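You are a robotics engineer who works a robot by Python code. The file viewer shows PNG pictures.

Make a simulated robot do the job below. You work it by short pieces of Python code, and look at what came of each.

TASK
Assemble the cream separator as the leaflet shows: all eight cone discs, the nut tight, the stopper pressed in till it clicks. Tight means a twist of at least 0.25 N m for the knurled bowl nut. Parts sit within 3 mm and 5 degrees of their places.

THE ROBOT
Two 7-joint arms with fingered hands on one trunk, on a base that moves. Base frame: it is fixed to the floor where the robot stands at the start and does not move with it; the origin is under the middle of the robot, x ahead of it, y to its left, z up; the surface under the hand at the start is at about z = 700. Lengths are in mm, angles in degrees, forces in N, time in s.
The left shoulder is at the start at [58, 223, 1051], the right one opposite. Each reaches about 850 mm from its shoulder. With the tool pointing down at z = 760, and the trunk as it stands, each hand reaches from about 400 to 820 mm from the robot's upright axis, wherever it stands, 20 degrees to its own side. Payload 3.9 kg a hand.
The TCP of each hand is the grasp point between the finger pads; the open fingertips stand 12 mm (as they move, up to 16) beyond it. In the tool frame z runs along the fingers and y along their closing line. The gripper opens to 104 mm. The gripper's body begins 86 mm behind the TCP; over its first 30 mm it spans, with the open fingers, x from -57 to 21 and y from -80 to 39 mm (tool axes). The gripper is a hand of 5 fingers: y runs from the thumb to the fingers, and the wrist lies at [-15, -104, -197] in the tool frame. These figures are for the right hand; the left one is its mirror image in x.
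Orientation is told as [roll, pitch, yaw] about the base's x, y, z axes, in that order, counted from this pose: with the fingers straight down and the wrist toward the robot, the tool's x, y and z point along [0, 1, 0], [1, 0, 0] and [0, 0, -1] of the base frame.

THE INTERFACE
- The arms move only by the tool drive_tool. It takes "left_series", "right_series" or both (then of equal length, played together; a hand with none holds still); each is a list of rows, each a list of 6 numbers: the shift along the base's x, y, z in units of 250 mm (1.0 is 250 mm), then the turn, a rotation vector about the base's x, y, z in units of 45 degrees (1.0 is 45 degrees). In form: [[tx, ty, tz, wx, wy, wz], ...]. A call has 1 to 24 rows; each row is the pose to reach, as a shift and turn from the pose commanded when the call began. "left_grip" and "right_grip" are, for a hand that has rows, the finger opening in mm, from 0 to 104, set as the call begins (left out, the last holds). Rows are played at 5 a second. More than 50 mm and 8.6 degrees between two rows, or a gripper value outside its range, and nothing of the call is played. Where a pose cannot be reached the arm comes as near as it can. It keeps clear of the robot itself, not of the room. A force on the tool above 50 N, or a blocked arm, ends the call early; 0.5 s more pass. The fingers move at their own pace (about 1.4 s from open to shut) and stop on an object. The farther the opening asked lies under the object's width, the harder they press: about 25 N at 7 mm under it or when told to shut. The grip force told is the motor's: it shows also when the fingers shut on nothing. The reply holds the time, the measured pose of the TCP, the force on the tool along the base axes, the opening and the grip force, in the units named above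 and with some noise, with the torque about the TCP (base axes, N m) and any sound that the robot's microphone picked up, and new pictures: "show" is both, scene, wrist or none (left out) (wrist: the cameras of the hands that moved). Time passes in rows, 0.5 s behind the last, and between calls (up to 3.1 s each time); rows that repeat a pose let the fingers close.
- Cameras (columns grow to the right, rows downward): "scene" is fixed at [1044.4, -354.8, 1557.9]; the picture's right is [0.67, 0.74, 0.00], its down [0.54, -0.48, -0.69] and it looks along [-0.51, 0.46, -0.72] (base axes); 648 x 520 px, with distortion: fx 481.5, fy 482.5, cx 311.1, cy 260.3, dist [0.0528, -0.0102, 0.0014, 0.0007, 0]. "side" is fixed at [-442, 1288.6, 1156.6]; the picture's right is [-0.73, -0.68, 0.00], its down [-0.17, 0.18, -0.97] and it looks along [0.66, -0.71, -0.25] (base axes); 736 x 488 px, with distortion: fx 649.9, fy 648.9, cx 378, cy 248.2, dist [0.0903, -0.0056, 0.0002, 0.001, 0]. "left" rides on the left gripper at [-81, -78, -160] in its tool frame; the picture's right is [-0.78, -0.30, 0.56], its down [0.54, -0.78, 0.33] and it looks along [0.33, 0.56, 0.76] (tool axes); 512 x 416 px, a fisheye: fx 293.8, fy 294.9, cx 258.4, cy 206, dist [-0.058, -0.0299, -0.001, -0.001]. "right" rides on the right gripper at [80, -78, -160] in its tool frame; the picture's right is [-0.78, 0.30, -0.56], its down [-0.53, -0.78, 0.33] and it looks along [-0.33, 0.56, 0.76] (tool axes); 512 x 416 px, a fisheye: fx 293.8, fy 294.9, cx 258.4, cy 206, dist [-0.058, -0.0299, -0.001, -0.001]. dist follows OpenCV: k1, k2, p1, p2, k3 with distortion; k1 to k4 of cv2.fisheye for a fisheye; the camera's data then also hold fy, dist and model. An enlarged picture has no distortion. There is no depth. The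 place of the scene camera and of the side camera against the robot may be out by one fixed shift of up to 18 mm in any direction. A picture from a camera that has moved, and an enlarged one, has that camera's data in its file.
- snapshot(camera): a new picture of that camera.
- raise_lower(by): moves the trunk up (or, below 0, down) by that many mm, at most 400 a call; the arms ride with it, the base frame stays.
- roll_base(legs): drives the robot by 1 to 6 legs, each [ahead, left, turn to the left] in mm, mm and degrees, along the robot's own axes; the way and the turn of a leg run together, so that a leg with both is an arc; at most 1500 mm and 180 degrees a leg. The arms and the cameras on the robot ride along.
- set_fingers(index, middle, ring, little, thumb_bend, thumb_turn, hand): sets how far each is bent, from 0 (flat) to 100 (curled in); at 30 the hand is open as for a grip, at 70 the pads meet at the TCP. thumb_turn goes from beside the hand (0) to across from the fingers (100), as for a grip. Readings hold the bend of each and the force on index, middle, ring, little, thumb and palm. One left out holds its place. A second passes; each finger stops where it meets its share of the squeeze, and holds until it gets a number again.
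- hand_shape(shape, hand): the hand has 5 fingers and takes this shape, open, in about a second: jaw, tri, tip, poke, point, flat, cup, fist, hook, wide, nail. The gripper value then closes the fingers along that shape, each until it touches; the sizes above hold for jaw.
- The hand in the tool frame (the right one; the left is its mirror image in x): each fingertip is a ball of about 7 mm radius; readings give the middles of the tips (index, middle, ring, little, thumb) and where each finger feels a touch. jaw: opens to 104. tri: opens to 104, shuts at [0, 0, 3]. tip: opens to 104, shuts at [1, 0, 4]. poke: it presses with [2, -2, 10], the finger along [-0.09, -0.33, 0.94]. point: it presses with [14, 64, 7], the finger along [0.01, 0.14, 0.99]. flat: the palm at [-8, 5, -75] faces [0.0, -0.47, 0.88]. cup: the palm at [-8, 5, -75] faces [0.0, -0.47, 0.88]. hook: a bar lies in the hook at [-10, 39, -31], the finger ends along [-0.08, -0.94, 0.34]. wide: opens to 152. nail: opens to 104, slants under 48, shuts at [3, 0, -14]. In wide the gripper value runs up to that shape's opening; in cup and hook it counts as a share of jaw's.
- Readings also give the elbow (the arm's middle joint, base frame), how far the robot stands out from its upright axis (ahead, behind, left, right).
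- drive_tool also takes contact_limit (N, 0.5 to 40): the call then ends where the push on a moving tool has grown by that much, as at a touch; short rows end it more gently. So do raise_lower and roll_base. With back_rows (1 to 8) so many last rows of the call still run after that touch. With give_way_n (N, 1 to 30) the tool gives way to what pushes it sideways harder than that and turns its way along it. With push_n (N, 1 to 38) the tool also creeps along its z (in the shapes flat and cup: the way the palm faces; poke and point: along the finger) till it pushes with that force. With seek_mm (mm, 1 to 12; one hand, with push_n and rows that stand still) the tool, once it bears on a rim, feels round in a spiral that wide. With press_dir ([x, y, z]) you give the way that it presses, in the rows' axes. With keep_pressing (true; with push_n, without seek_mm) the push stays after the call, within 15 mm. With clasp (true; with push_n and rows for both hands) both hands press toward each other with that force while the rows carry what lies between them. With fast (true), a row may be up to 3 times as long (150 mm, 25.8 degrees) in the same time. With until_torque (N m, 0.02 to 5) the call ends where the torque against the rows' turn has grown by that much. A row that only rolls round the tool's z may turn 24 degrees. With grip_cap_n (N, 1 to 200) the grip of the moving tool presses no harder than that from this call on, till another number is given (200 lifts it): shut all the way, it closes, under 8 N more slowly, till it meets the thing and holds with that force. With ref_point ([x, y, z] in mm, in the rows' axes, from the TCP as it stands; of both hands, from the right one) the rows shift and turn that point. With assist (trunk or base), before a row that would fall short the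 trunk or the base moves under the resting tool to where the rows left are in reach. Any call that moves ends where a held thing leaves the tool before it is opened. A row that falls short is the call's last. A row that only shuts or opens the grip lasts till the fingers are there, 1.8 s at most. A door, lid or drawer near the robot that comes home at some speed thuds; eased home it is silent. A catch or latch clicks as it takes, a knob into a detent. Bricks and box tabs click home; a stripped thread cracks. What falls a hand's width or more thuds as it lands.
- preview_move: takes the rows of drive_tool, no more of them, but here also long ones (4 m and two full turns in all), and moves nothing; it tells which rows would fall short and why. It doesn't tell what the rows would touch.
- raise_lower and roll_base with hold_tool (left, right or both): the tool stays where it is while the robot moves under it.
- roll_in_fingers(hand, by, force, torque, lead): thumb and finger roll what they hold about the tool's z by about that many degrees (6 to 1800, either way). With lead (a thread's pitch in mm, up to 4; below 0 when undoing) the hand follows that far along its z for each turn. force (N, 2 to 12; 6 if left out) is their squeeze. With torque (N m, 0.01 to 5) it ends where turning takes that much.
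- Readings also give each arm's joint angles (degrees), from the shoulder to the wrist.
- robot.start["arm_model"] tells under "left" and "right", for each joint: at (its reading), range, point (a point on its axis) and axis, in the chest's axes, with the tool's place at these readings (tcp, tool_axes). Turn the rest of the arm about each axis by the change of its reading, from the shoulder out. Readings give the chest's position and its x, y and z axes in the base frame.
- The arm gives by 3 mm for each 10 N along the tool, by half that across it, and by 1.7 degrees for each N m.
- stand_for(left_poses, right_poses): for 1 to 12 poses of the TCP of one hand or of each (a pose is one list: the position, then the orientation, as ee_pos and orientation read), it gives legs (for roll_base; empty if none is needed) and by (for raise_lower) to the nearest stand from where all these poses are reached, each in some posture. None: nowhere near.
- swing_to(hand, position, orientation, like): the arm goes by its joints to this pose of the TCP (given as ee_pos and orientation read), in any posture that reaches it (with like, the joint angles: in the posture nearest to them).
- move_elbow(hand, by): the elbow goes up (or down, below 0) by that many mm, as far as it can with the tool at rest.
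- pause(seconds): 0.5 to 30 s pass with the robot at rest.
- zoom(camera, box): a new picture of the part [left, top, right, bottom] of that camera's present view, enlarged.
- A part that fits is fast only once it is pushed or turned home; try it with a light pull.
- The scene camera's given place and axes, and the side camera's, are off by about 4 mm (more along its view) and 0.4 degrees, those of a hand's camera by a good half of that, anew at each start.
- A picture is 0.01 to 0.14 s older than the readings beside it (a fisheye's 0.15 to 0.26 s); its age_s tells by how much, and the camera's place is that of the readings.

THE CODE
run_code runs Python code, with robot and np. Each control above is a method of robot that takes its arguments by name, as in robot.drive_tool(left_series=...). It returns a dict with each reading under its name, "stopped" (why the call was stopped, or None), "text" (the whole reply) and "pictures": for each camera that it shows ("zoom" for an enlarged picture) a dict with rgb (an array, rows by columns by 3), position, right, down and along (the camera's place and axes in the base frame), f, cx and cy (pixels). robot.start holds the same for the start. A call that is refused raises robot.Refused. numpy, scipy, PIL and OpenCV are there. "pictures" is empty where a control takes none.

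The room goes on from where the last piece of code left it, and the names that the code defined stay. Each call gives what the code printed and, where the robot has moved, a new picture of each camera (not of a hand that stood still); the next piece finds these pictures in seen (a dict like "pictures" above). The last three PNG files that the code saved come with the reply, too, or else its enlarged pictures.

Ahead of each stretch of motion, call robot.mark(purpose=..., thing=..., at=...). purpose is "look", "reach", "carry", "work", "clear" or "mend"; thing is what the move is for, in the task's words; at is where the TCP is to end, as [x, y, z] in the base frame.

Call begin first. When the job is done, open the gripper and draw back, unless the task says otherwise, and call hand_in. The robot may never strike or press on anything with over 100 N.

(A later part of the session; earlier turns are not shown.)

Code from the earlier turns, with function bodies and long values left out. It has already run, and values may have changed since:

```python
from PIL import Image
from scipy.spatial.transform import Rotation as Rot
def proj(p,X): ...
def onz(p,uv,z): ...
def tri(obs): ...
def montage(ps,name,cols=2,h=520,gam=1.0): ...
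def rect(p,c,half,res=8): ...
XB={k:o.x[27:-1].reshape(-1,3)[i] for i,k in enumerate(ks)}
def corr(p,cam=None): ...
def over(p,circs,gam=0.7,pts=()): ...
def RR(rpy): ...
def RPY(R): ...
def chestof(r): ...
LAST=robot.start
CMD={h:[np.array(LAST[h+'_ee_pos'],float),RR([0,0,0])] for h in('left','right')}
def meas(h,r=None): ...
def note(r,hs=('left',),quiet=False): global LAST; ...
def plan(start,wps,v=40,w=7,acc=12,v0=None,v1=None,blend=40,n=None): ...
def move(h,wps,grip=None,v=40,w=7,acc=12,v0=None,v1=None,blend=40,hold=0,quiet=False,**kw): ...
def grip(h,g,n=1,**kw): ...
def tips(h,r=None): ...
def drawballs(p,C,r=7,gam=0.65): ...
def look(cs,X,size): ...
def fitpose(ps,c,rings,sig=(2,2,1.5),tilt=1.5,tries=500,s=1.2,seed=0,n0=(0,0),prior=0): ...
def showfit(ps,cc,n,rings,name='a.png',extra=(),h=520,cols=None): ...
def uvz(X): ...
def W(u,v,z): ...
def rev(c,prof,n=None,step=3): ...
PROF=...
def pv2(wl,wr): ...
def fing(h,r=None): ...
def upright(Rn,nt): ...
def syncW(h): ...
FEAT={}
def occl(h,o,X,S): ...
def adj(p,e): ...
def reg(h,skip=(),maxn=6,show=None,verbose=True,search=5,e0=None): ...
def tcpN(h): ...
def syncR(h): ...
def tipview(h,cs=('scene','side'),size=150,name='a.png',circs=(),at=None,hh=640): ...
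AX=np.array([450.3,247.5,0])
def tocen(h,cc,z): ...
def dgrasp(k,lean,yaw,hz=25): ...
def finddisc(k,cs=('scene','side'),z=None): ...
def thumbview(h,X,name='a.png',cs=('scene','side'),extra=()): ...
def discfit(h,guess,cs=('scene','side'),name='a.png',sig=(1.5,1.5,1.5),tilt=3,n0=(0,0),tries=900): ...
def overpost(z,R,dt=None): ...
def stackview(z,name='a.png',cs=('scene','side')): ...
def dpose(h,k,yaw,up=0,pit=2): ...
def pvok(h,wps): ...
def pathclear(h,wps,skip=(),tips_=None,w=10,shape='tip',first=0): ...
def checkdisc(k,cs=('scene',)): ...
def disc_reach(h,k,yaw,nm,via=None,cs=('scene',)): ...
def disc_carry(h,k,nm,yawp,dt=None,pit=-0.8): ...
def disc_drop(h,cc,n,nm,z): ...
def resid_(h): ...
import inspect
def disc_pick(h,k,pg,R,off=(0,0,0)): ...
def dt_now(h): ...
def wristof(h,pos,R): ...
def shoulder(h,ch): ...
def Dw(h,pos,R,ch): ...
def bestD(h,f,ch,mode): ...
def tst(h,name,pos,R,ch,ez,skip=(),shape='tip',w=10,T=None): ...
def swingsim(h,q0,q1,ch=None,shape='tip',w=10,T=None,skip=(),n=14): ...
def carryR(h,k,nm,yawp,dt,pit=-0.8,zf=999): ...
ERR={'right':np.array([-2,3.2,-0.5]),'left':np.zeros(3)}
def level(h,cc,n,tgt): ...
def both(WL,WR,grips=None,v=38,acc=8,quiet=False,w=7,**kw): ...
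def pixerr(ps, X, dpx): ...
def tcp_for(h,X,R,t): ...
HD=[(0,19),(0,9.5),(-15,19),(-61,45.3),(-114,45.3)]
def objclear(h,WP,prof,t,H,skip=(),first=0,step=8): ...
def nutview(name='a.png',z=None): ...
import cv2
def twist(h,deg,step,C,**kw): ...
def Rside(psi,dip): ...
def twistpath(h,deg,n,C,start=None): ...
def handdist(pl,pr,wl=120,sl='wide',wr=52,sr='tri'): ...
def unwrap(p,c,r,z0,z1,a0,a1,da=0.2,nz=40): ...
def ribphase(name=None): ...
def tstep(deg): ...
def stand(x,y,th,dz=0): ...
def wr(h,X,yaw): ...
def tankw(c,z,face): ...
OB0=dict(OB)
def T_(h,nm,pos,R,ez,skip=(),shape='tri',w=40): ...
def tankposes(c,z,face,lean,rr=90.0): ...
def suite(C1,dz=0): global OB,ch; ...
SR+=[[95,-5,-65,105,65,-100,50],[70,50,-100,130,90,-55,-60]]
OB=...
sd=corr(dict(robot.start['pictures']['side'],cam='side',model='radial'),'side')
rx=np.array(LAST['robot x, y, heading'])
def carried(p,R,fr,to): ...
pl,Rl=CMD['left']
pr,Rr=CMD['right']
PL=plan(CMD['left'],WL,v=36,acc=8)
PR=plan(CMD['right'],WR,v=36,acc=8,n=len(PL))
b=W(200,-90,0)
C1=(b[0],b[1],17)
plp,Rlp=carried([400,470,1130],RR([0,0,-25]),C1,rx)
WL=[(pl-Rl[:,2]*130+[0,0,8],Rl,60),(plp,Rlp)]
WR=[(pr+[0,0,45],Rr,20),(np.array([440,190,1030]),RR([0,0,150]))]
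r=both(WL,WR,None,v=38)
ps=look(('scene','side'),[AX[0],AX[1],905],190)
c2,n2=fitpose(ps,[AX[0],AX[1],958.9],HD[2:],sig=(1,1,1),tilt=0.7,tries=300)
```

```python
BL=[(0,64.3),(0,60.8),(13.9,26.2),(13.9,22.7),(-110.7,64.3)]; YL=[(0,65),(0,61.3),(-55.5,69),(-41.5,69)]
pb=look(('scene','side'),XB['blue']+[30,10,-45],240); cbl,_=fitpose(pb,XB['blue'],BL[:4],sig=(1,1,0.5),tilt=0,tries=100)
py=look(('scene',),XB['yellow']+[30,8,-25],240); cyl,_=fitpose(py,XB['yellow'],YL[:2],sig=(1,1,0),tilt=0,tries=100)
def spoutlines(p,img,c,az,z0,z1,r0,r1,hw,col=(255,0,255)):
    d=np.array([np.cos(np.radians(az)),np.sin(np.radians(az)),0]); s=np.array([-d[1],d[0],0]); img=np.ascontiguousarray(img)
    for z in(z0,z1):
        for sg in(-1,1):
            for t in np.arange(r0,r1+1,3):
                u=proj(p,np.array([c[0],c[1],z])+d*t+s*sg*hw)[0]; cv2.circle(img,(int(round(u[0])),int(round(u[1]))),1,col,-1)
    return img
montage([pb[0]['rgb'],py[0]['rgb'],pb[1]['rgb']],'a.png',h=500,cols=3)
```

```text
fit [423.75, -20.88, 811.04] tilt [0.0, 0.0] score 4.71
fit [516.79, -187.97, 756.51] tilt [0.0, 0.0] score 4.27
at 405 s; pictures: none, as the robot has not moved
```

```python
def topview(p,c,z,azs=(),half=150,res=2.4,rs=()):
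    im=np.ascontiguousarray(rect(p,[c[0],c[1],z],half,res)); im=(255*(im/255.)**0.7).astype(np.uint8); m=(im.shape[0]-1)/2
    for az in azs:
        d=np.array([np.cos(np.radians(az)),np.sin(np.radians(az))]); s=np.array([-d[1],d[0]])
        for o in(-12,0,12):
            for t in range(60,146,5):
                q=d*t+s*o; cv2.circle(im,(int(round(m-q[1]*res)),int(round(m-q[0]*res))),1,(255,0,255),-1)
    for r_ in rs: cv2.circle(im,(int(m),int(m)),int(r_*res),(0,255,0),1)
    return im
pr_=look(('right',),XB['blue']+[50,15,-30],240)[0]
montage([topview(pb[0],cbl,792,[17.4]),topview(py[0],cyl,737,[13])],'a.png',h=720,cols=2)
montage([pb[1]['rgb'],py[0]['rgb']],'b.png',h=560,cols=2)
```

```text
at 405 s; pictures: a.png, b.png
```

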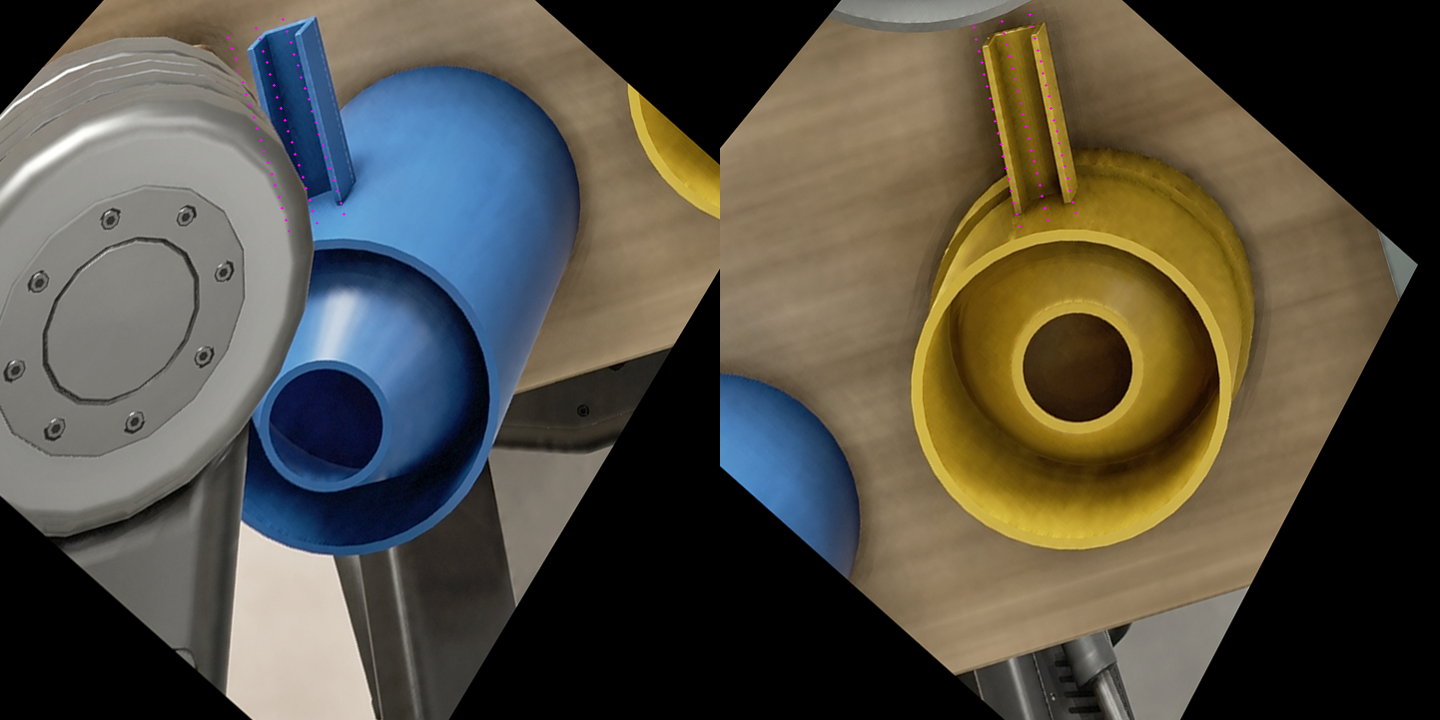

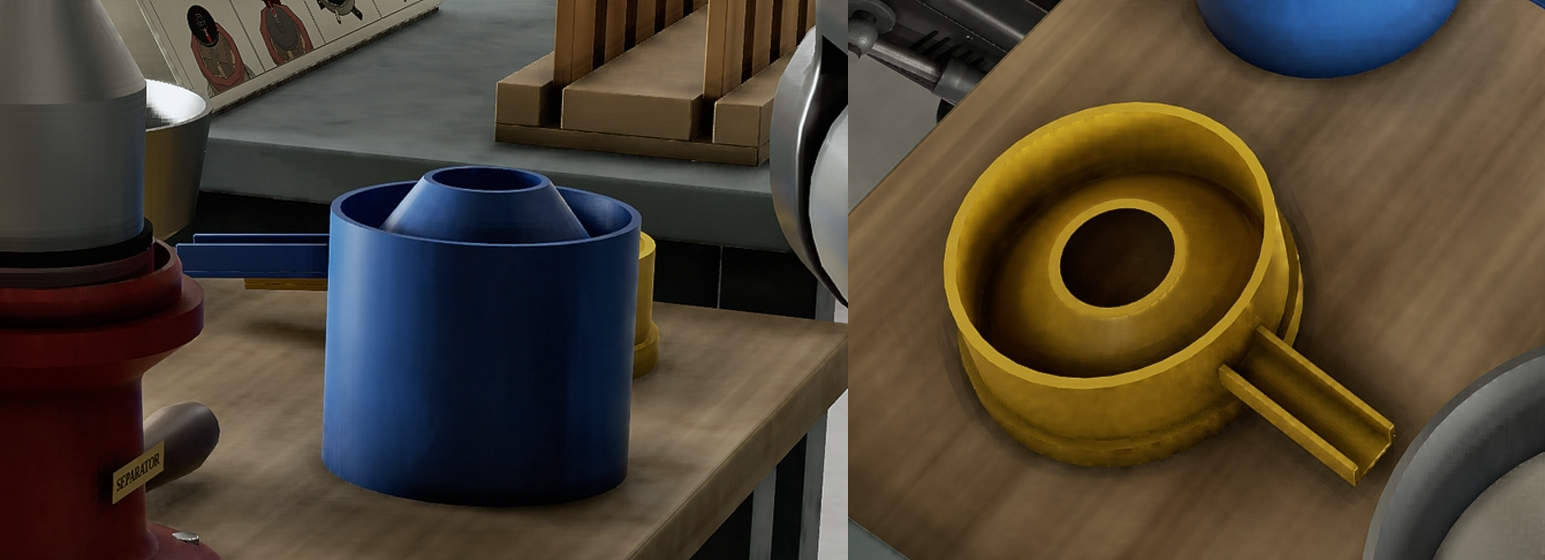

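```python
def rollto(st,**kw):
    rx=np.array(LAST['robot x, y, heading']); th=np.radians(st[2]-rx[2]); d=np.array(st[:2])-rx[:2]
    al=Rot.from_euler('z',-(np.radians(rx[2])+th/2)).apply([d[0],d[1],0])[:2]/(np.sinc(th/2/np.pi)); print('leg',al,np.degrees(th))
    old={h:(CMD[h][0].copy(),CMD[h][1].copy()) for h in CMD}
    r=note(robot.roll_base(legs=[[float(al[0]),float(al[1]),float(np.degrees(th))]],**kw),quiet=True)
    print(r['stopped'],r['robot x, y, heading'],[l for l in r['text'].split('\n') if 'sound' in l or 'bump' in l])
    for h in CMD: syncR(h); print(h,CMD[h][0],RPY(CMD[h][1]),r[h+'_joint angles'],r[h+'_elbow'])
    return r
robot.mark(purpose='reach',thing='blue cover',at=[float(x) for x in cbl-[0,0,20]])
r=rollto(C1); CH=chestof(LAST)
ims=[]
for h in('right','left'):
    T=tips(h)+ERR[h]; p_,R_=meas(h); B=[T[0],T[1],T[4]+R_@np.array([0,-2.6,0])]
    for p in look(('scene','side'),(B[0]+B[2])/2,150 if h=='left' else 110): ims.append(drawballs(p,B,7.8,0.55))
montage(ims,'a.png',h=480,cols=2)
```

```text
leg [ -18.2 -113.4] -24.299999999999997
None [216.2, -28.3, 17.5] []
left [ 396.6  471.3 1129.3] [ -0.1   0.1 -24.7] [55.5, 104.8, -25.9, 108.1, 126.0, -79.8, -28.0] [34.1, 481.8, 1210.0]
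right [ 503.2  -33.8 1030.2] [  0.1   0.1 126.1] [67.3, 40.0, -41.1, 130.0, 109.4, -92.3, -20.7] [597.8, -352.8, 1047.6]
at 407 s; pictures: scene, right, left, side, a.png
```

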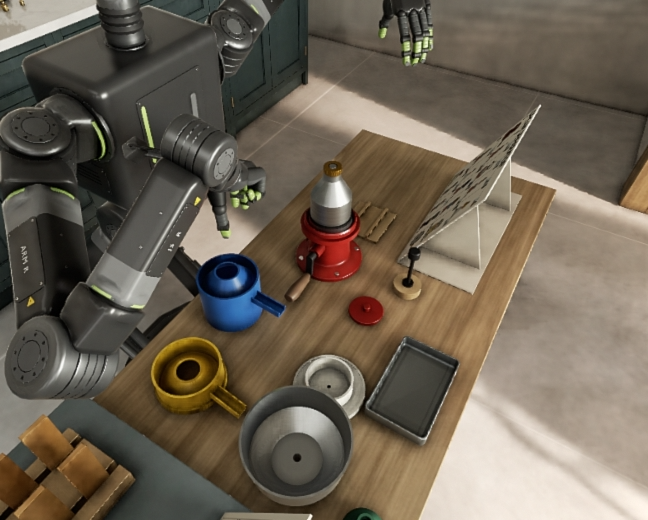

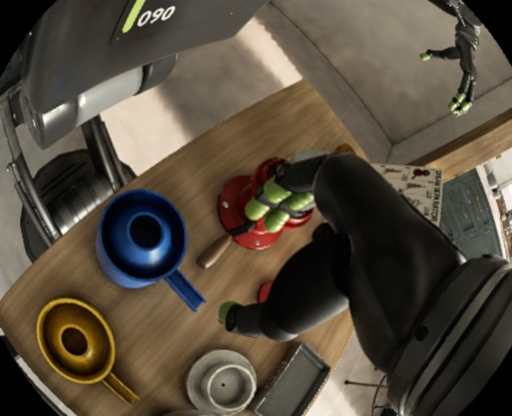

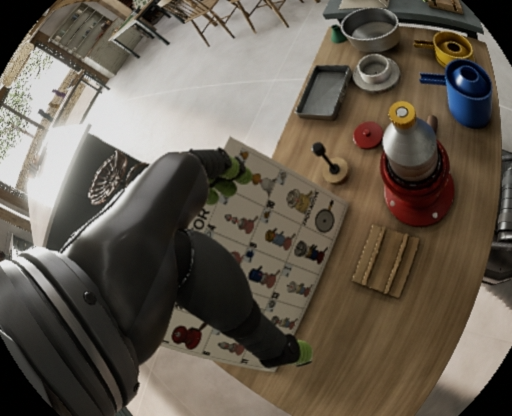

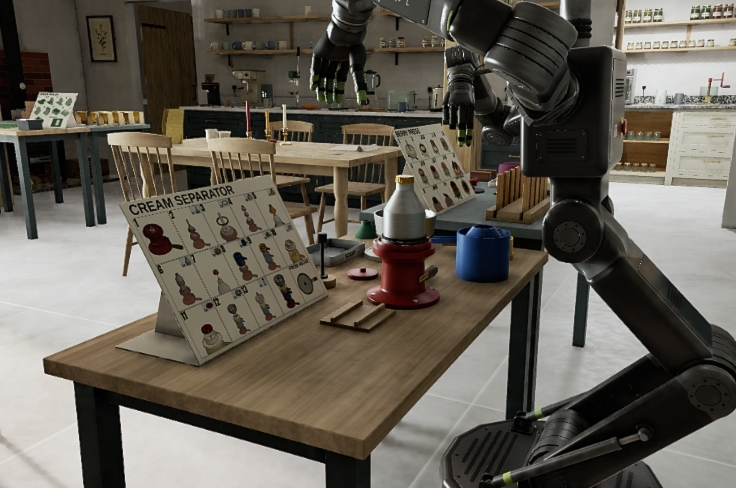

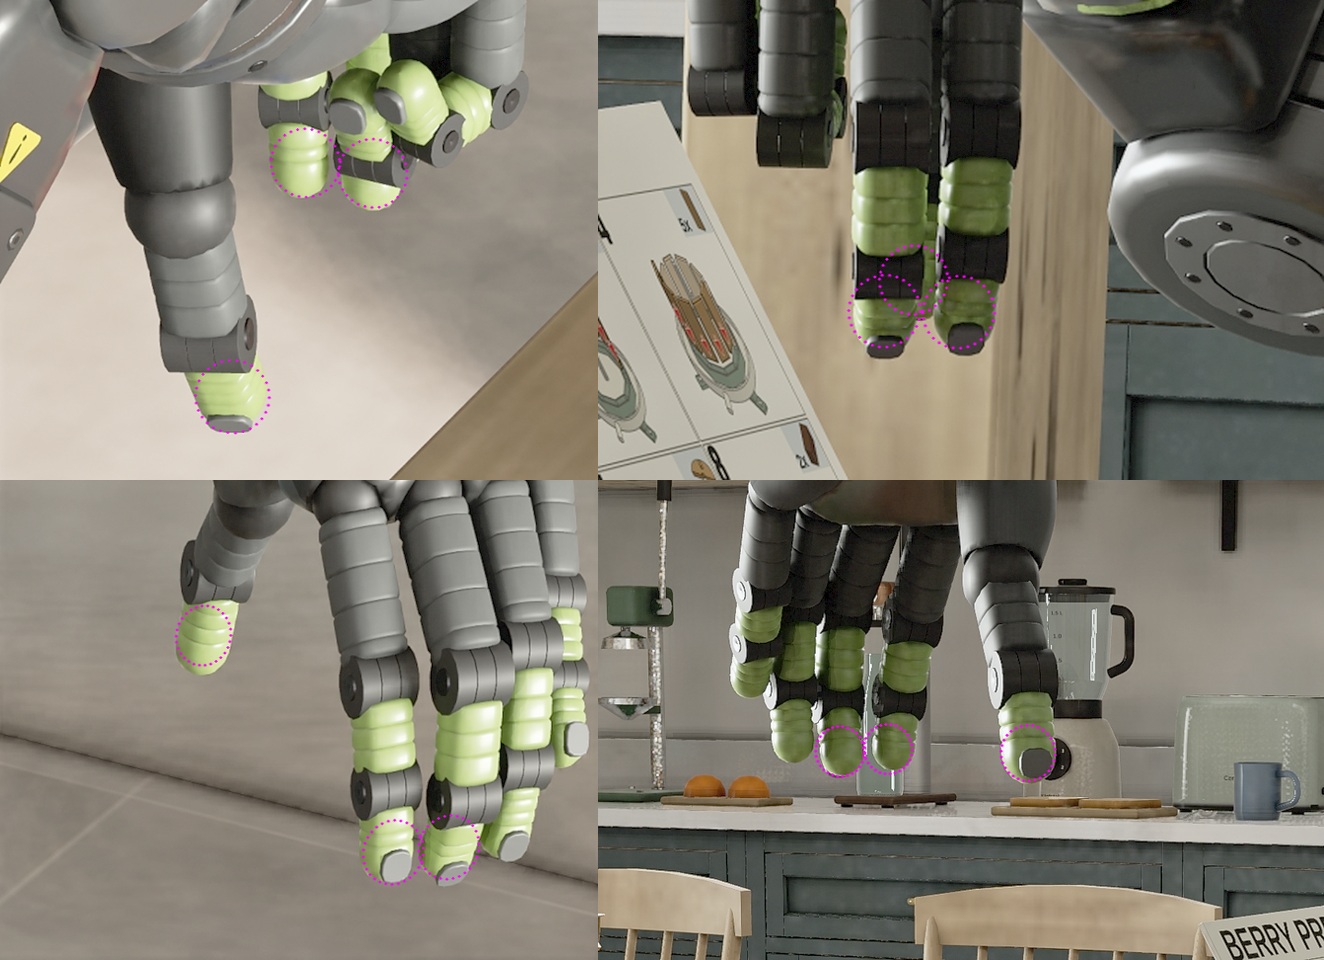

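```python
ERR['right']=np.array([-3.4,3.1,-0.3])
h='left'; T=tips(h)+ERR[h]; p_,R_=meas(h); B=[T[0],T[1],T[4]+R_@np.array([0,-2.6,0])]
ps=look(('scene','side'),(B[0]+B[2])/2,150)
for nm,X,d in[('thumb IP',B[2],[(-1,-62,480),(-8,-74,480)]),('thumb MP',B[2],[(32,-125,480),(0,-175,480)]),('index DIP',B[0],[(-5,-60,480),(7,-48,480)]),('index PIP',B[0],[(-10,-168,480),(22,-120,480)])]:
    e=pixerr(ps,X,d); print(nm,(R_.T@(X+e-p_-ERR[h])).round(1))
print((R_.T@(B[2]-p_-ERR[h])).round(1),(R_.T@(B[0]-p_-ERR[h])).round(1))
```

```text
offset [ 4.3 -5.  20.1] resid px [ 8.8 -0.7  9.4  1.8]
thumb IP [ -2.8 -65.8 -24.5]
offset [ 25.3 -23.9  48.6] resid px [-4.6  0.4 -4.9 -0.9]
thumb MP [-11.2 -38.9 -53. ]
offset [-3.8 -0.5 15. ] resid px [ 1.3 -0.3  1.7  0.6]
index DIP [ -7.5  66.  -17.6]
offset [-15.3   4.9  38.2] resid px [-1.2  0.3 -1.6 -0.6]
index PIP [ -7.5  53.3 -40.9]
[  0.  -71.8  -4.4] [-5.5 69.3 -2.7]
at 407 s; pictures: 853_zoom.png, 854_zoom.png
```

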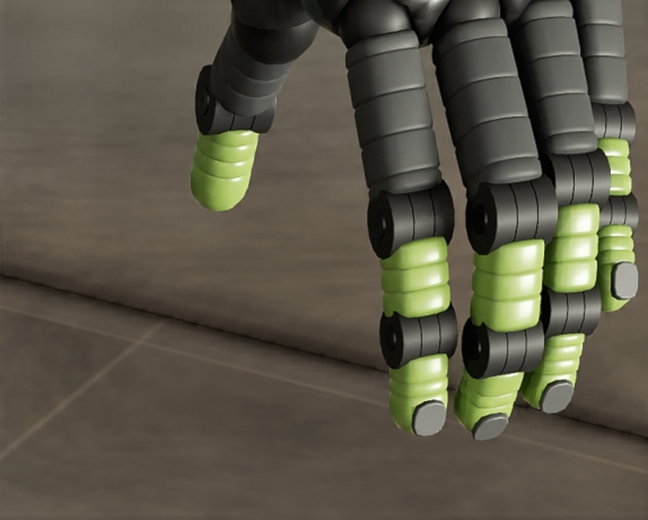

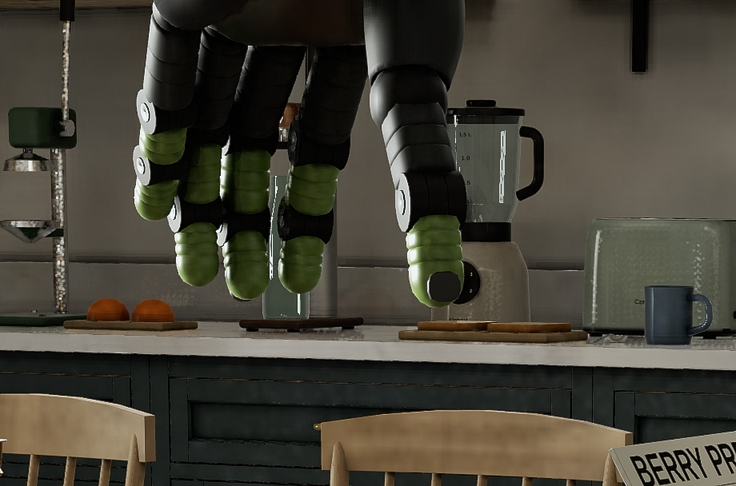

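```python
XB['blue']=cbl; Rg=RR([0,0,162]); ct=np.array([-4,-1.0,-13.5])
pgB=tcp_for('right',cbl,Rg,ct); print(pgB)
WP=[(pgB+[12,-3,110],Rg,60),(pgB+[0,0,22],Rg)]
print(pathclear('right',WP,['blue'],None,w=152,shape='wide')); assert pvok('right',WP+[(pgB,Rg)])
robot.mark(purpose='reach',thing='blue cover',at=[float(x) for x in pgB])
r=note(robot.hand_shape(shape='wide',hand='right'),quiet=True)
r=move('right',WP,grip=150,v=34,acc=8); fing('right')
T=tips('right')+ERR['right']; ims=[]
for p in look(('scene','side'),cbl+[0,0,5],220): ims.append(drawballs({**p,'rgb':over(p,[(cbl,64.3)],1)},T,7.8,0.55))
montage(ims,'a.png',h=620,cols=2); print((T-cbl)@Rg)
```

```text
[425.  -27.5 797.8]
(58.0, 'bspout', 15)
t=411.1 stopped=None
 right pos [422.6, -28.0, 818.1] rpy [-0.1, 0.0, 162.0] (cmd [425.  -27.5 819.8] [  0.   0. 162.]) F [0.0, -0.9, 0.6] T [0.01, 0.01, -0.02] w 149.8 gf 0.0
   ff [0.0, 0.0, 0.1, 0.0, 0.0, 0.1] q [42.9, 34.3, -63.8, 127.4, 86.9, -90.7, -61.5] elbow [540.1, -337.7, 939.0]
 chest [203.8, -32.1, 1149.5] ["right joints allow a turn about the tool's z of: [50.0, -160.0]"]
 tips [[6.3, 82.2, -12.6], [-11.3, 82.2, -12.3], [-28.0, 83.0, -15.8], [-46.0, 75.1, -34.1], [-0.3, -82.9, -14.9]] 
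 touch None ff [0.0, 0.0, 0.1, 0.0, 0.0, 0.1] bend [15.0, 17.0, 13.0, 2.0, 0.0, 100.0]
[[ 11.6  85.3 -19.4]
 [ -6.   85.3 -19.1]
 [-22.7  86.1 -22.6]
 [-40.7  78.2 -40.9]
 [  5.  -79.8 -21.7]]
at 411 s; pictures: scene, right, side, a.png
```

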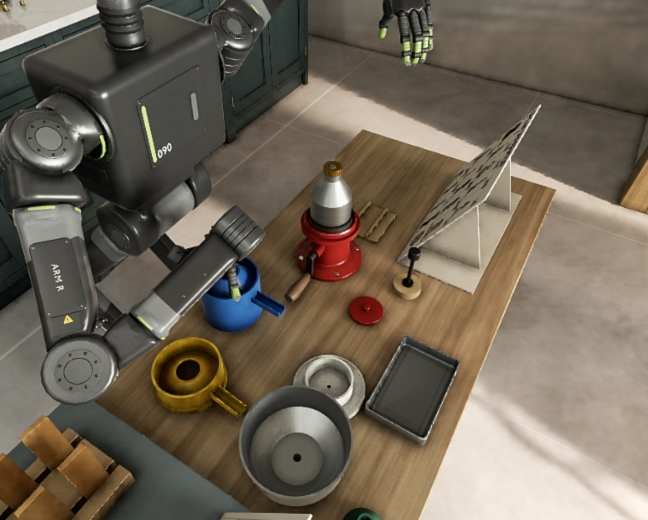

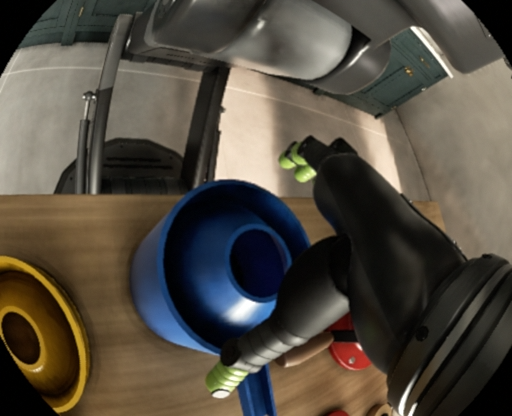

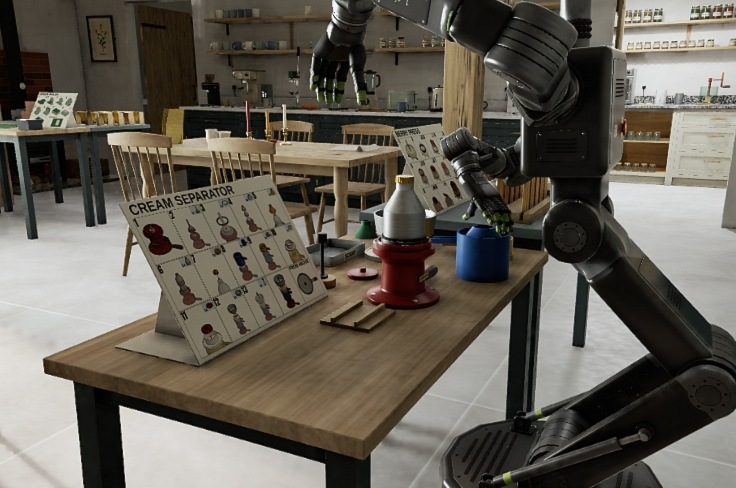

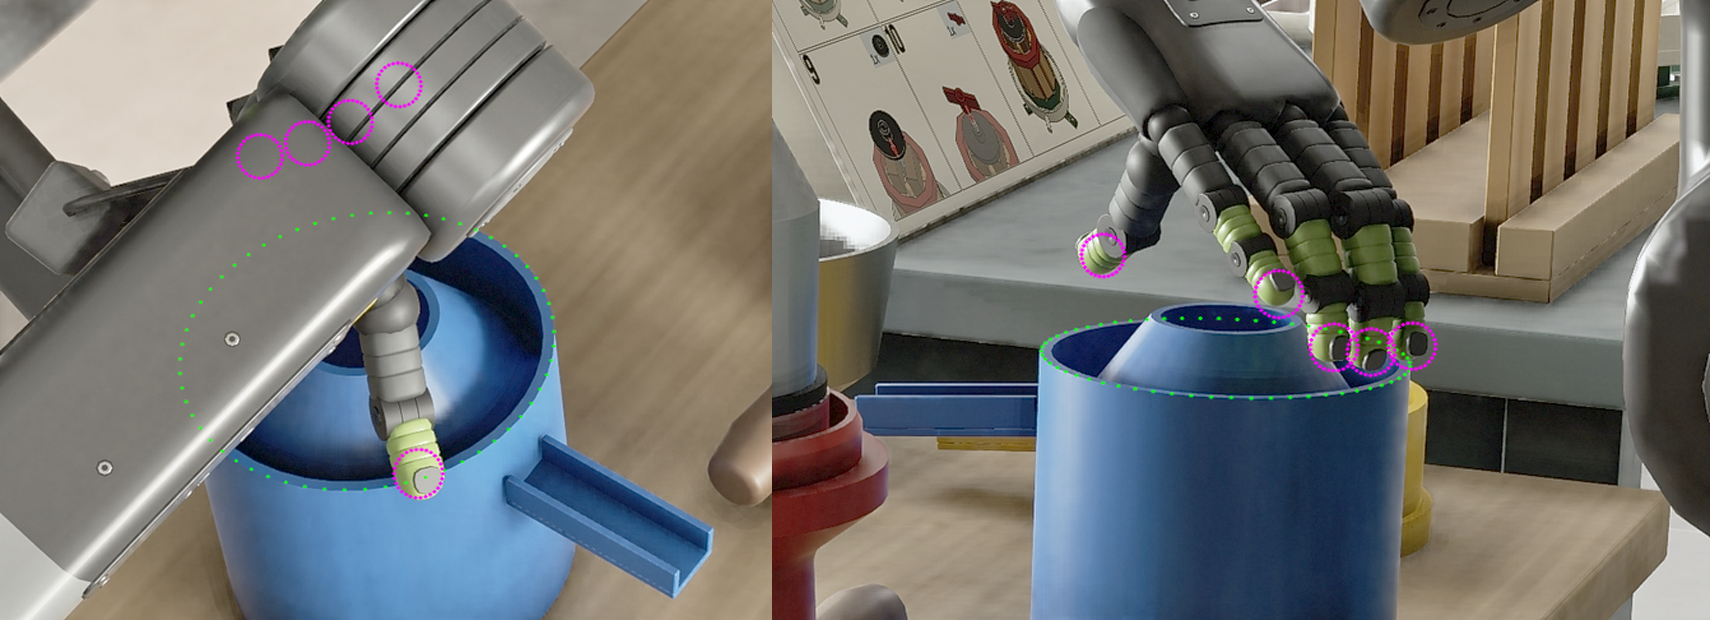

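```python
r=move('right',[(pgB+[1.6,0.3,0.8],Rg)],v=7,acc=4,v0=4,v1=2,quiet=True); assert not r['stopped']
r=grip('right',0,8,grip_cap_n=15); fing('right')
ps=look(('scene','side'),cbl-[0,0,15],190); c2,n2=fitpose(ps,cbl,BL[:2],sig=(1.5,1.5,0.5),tilt=1,tries=200); showfit(ps,c2,n2,BL[:2],'a.png',cols=2,h=620)
p,R=meas('right'); print('in tool',R.T@(c2-p-ERR['right']))
```

```text
t=414.7 stopped=None
 right pos [425.2, -27.1, 799.8] rpy [-0.1, 0.0, 162.0] (cmd [426.6 -27.2 798.6] [  0.   0. 162.]) F [0.3, -0.6, 1.8] T [0.0, 0.1, -0.03] w 122.7 gf 14.6
   ff [11.1, 4.8, 3.1, 0.0, 18.7, 0.1] q [41.2, 34.5, -65.2, 125.2, 84.6, -89.4, -64.4] elbow [532.8, -342.0, 934.5]
 chest [203.7, -32.1, 1149.4] ["right joints allow a turn about the tool's z of: [60.0, -160.0]"]
 tips [[6.4, 70.1, -3.6], [-10.8, 69.3, -2.0], [-28.1, 64.0, -1.8], [-43.1, 60.4, -21.9], [1.0, -69.6, -4.4]] 
 touch [[6.8, 63.9, -12.2], [-10.5, 63.6, -2.2], [-26.6, 59.3, -5.5], None, [2.0, -64.0, -12.0]] ff [11.1, 4.8, 3.1, 0.0, 18.7, 0.1] bend [24.0, 25.0, 27.0, 27.0, 0.0, 97.0]
fit [423.32, -22.01, 810.88] tilt [-0.01, 0.01] score 2.62
in tool [ -2.4  -0.8 -11.4]
at 415 s; pictures: scene, right, side, a.png
```

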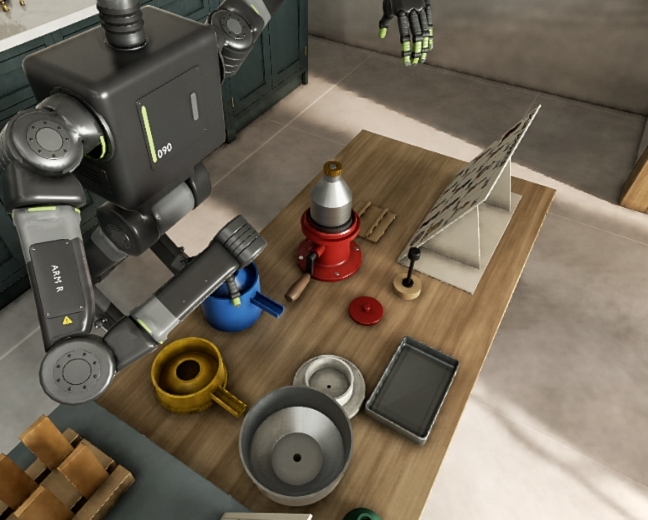

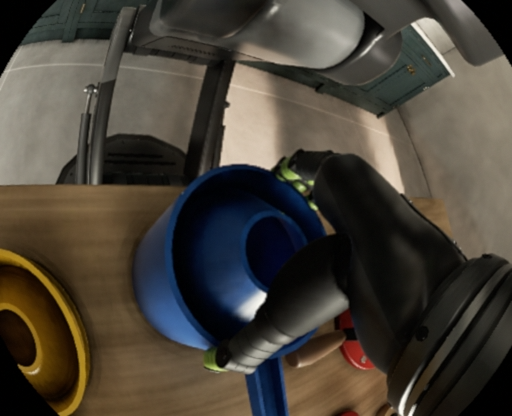

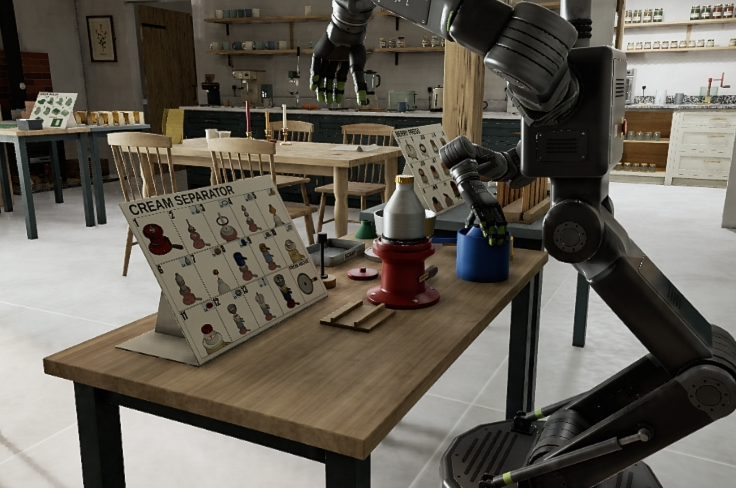

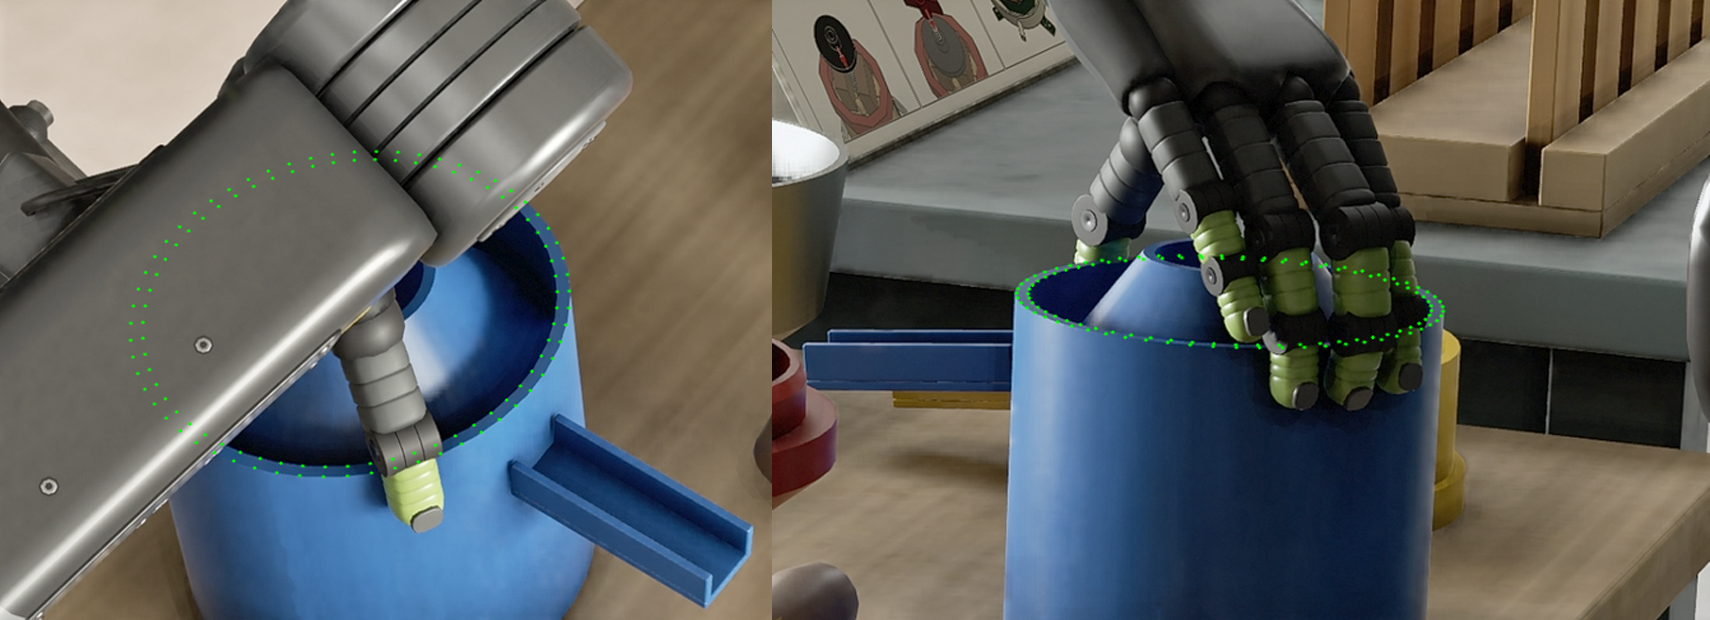

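```python
Rp=RR([0,0,162-90.9]); bt=np.array([-2.4,-0.8,-11.4])
robot.mark(purpose='carry',thing='blue cover',at=[float(x) for x in tcp_for('right',[AX[0],AX[1],930.5],Rp,bt)])
p0,Rc=CMD['right']
r=move('right',[(p0+[0,0,16],Rc)],v=8,acc=4,v0=3,v1=3,hold=2); fing('right'); print(r.get('right_mean force'))
ps=look(('scene','side'),cbl-[0,0,35],200); c2,n2=fitpose(ps,c2+[0,0,14],BL[:2]+BL[4:],sig=(1.5,1.5,1.5),tilt=1.5,tries=400); showfit(ps,c2,n2,BL,'a.png',cols=2,h=620)
p,R=meas('right'); print('in tool',R.T@(c2-p-ERR['right']))
```

```text
t=415.8 stopped=None
 right pos [425.2, -26.9, 811.7] rpy [-0.1, 0.1, 162.0] (cmd [426.6 -27.2 814.6] [  0.   0. 162.]) F [0.4, 0.1, -0.5] T [-0.03, 0.01, 0.0] w 122.6 gf 14.8
   ff [12.4, 5.4, 3.8, 0.0, 21.6, 0.0] q [42.6, 34.4, -64.2, 126.8, 86.3, -90.5, -62.4] elbow [535.4, -340.9, 937.0]
 chest [203.9, -32.0, 1149.4] ["right joints allow a turn about the tool's z of: [50.0, -160.0]"]
 tips [[6.4, 70.1, -3.6], [-10.8, 69.3, -2.0], [-28.1, 64.0, -1.8], [-43.1, 60.4, -21.9], [1.0, -69.6, -4.4]] 
 touch [[7.8, 64.6, -11.3], [-10.9, 62.7, -1.7], [-26.3, 60.1, -6.1], None, [1.1, -63.0, -10.9]] ff [12.4, 5.4, 3.8, 0.0, 21.6, 0.0] bend [23.0, 25.0, 27.0, 27.0, 0.0, 98.0]
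[-0.01, 0.25, -1.72]
fit [423.38, -22.14, 825.32] tilt [-0.7, -0.83] score 2.49
in tool [ -2.1  -1.  -13.9]
at 416 s; pictures: scene, right, side, a.png
```

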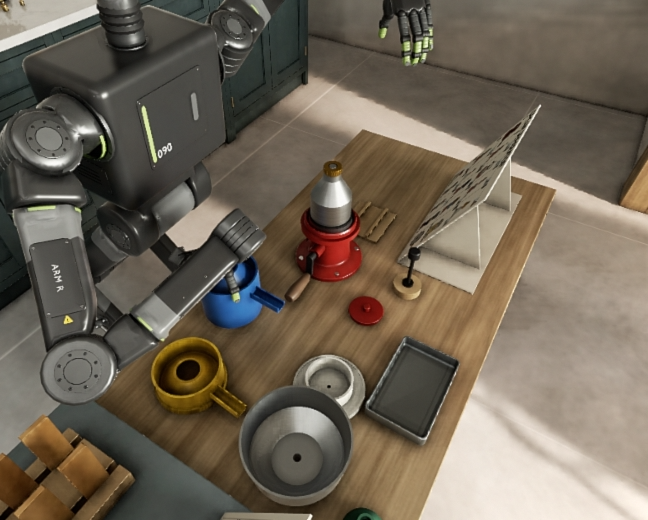

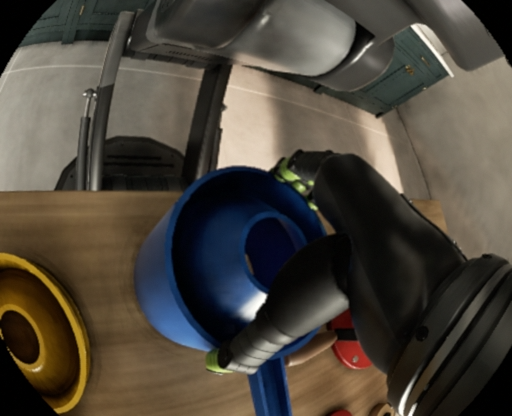

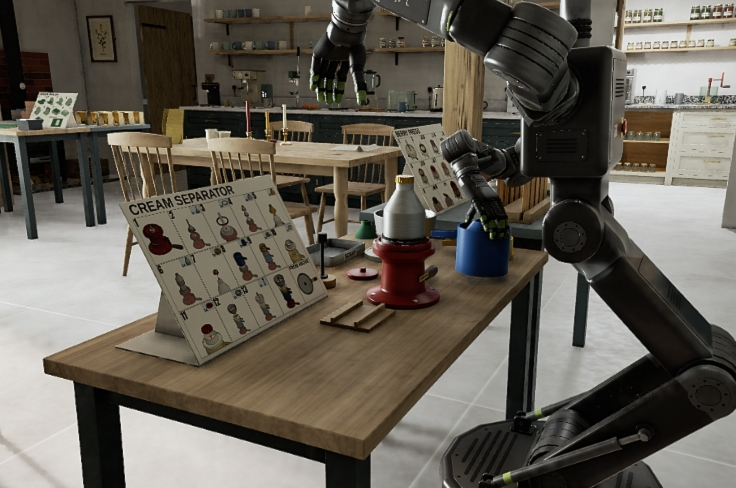

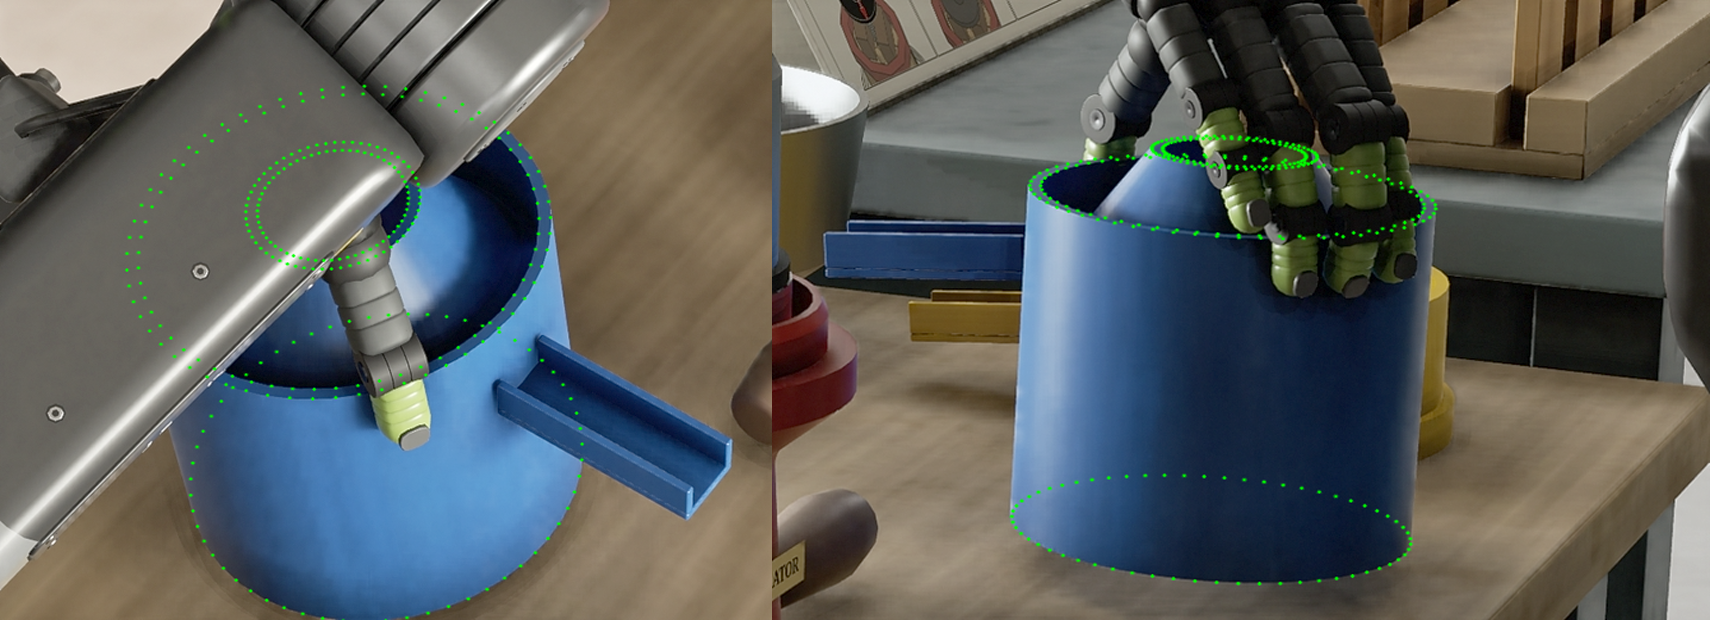

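```python
bt=np.array([-2.2,-0.9,-12.6]); p0,Rc=CMD['right']
for k in('blue','bspout'): OB.pop(k,None); FEAT.pop(k,None)
WP=[(p0+[6,2,60],RR([0,0,158]),40),(tcp_for('right',[475,85,1098],RR([0,0,105]),bt),RR([0,0,105]),90),(tcp_for('right',[AX[0],AX[1],1101],Rp,bt),Rp,15),(tcp_for('right',[AX[0],AX[1],985],Rp,bt),Rp)]
print(objclear('right',WP,PROF['blue'],bt,110.7,step=5)); ok=pvok('right',WP); print(ok)
# neighbour's rack
ps=corr(robot.start['pictures']['scene']|{'cam':'scene','model':'radial'},'scene'); sd=corr(robot.start['pictures']['side']|{'cam':'side','model':'radial'},'side')
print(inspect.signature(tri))
a=look(('scene','side'),[600,-560,800],330); montage([p['rgb'] for p in a],'a.png',h=560,cols=2)
```

```text
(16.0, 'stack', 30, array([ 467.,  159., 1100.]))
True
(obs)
at 416 s; pictures: scene, side, a.png
```

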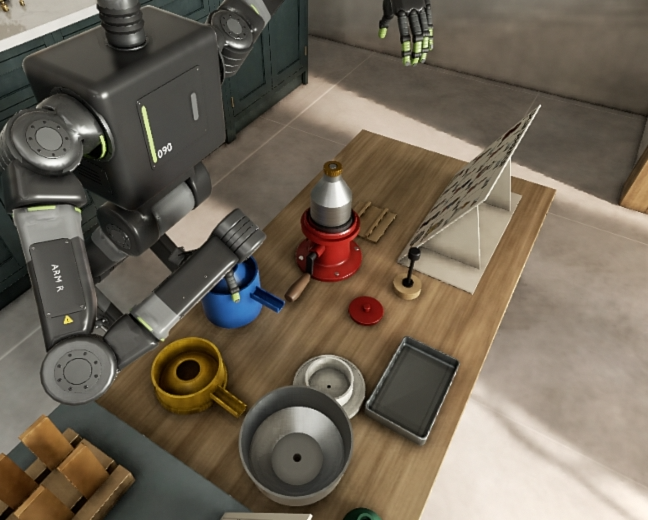

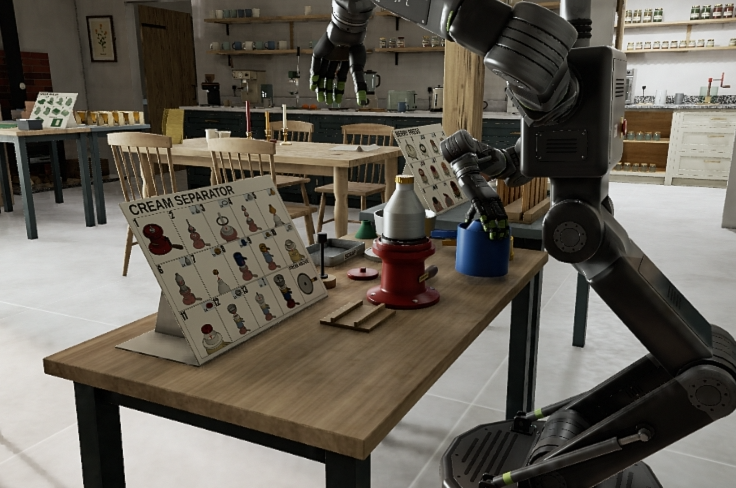

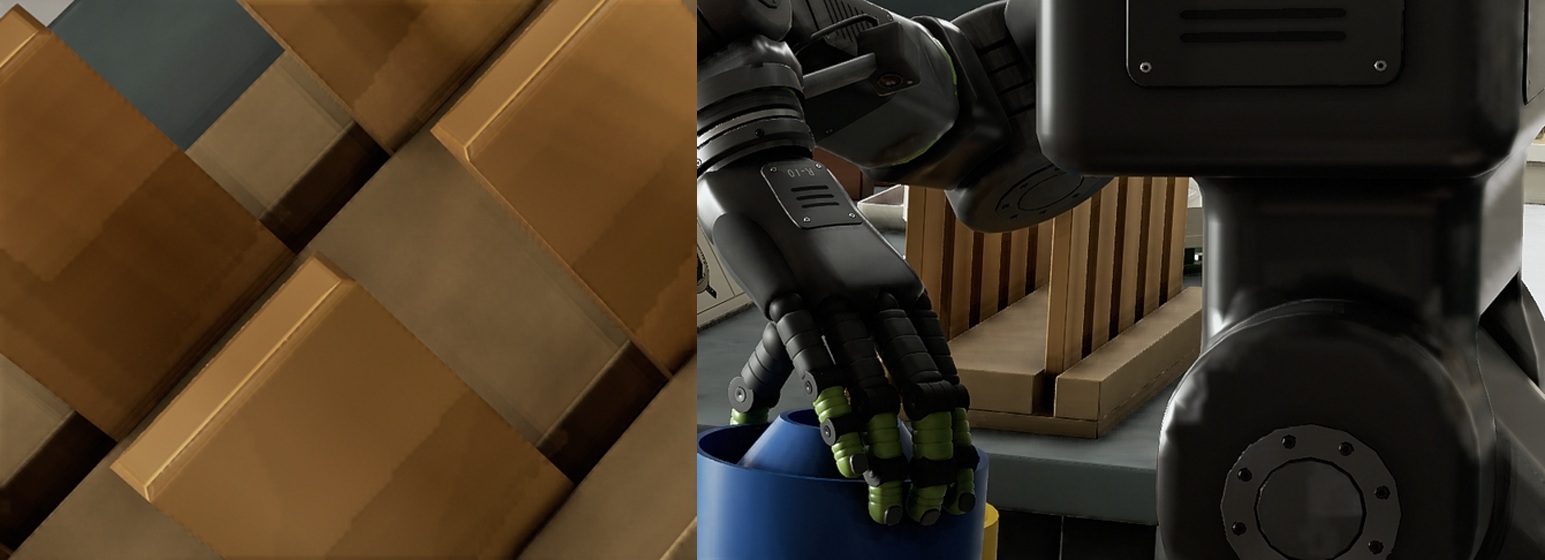

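```python
for a_,b_ in[((44,416),(526,170)),((90,468),(503,170))]:
    for z in(840,870,900): 
        X=onz(ps,a_,z); print(a_,z,X.round(),proj(sd,X).round())
im=np.array(robot.start['pictures']['side']['rgb'])[140:270,460:600]; Image.fromarray(cv2.resize(im,None,fx=6,fy=6,interpolation=cv2.INTER_CUBIC)).save('a.png')
```

```text
(44, 416) 840 [ 499. -413.  840.] [[539. 198.]]
(44, 416) 870 [ 522. -410.  870.] [[532. 187.]]
(44, 416) 900 [ 544. -407.  900.] [[526. 176.]]
(90, 468) 840 [ 622. -395.  840.] [[499. 194.]]
(90, 468) 870 [ 639. -393.  870.] [[495. 183.]]
(90, 468) 900 [ 657. -390.  900.] [[490. 173.]]
at 416 s; pictures: a.png
```

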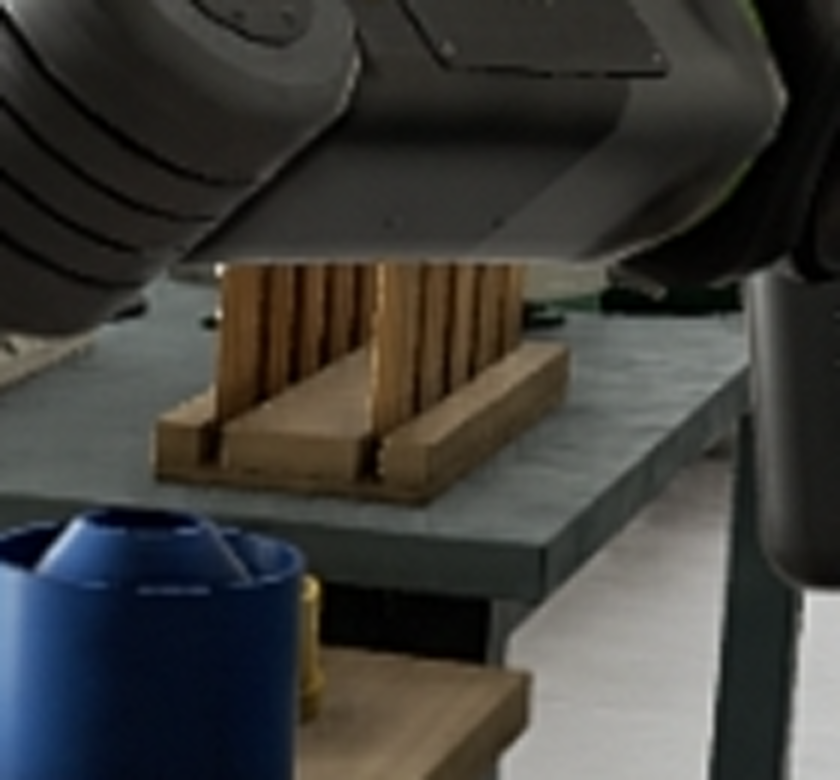

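```python
a=corr(dict(robot.zoom(camera='scene',box=[0,330,200,520])['pictures']['zoom'],cam='scene'))
s0=np.array(robot.start['pictures']['scene']['rgb'])[330:520,0:200]; s1=np.array(robot.snapshot(camera='scene')['pictures']['scene']['rgb'])[330:520,0:200]
montage([cv2.resize(s0,None,fx=3,fy=3,interpolation=cv2.INTER_CUBIC),cv2.resize(s1,None,fx=3,fy=3,interpolation=cv2.INTER_CUBIC)],'a.png',h=570,cols=2)
b_=corr(dict(robot.zoom(camera='side',box=[470,130,600,230])['pictures']['zoom'],cam='side'))
Image.fromarray(a['rgb']).save('b.png'); Image.fromarray((255*(b_['rgb']/255.)**0.6).astype(np.uint8)).save('c.png')
```

```text
at 416 s; pictures: a.png, b.png, c.png
```

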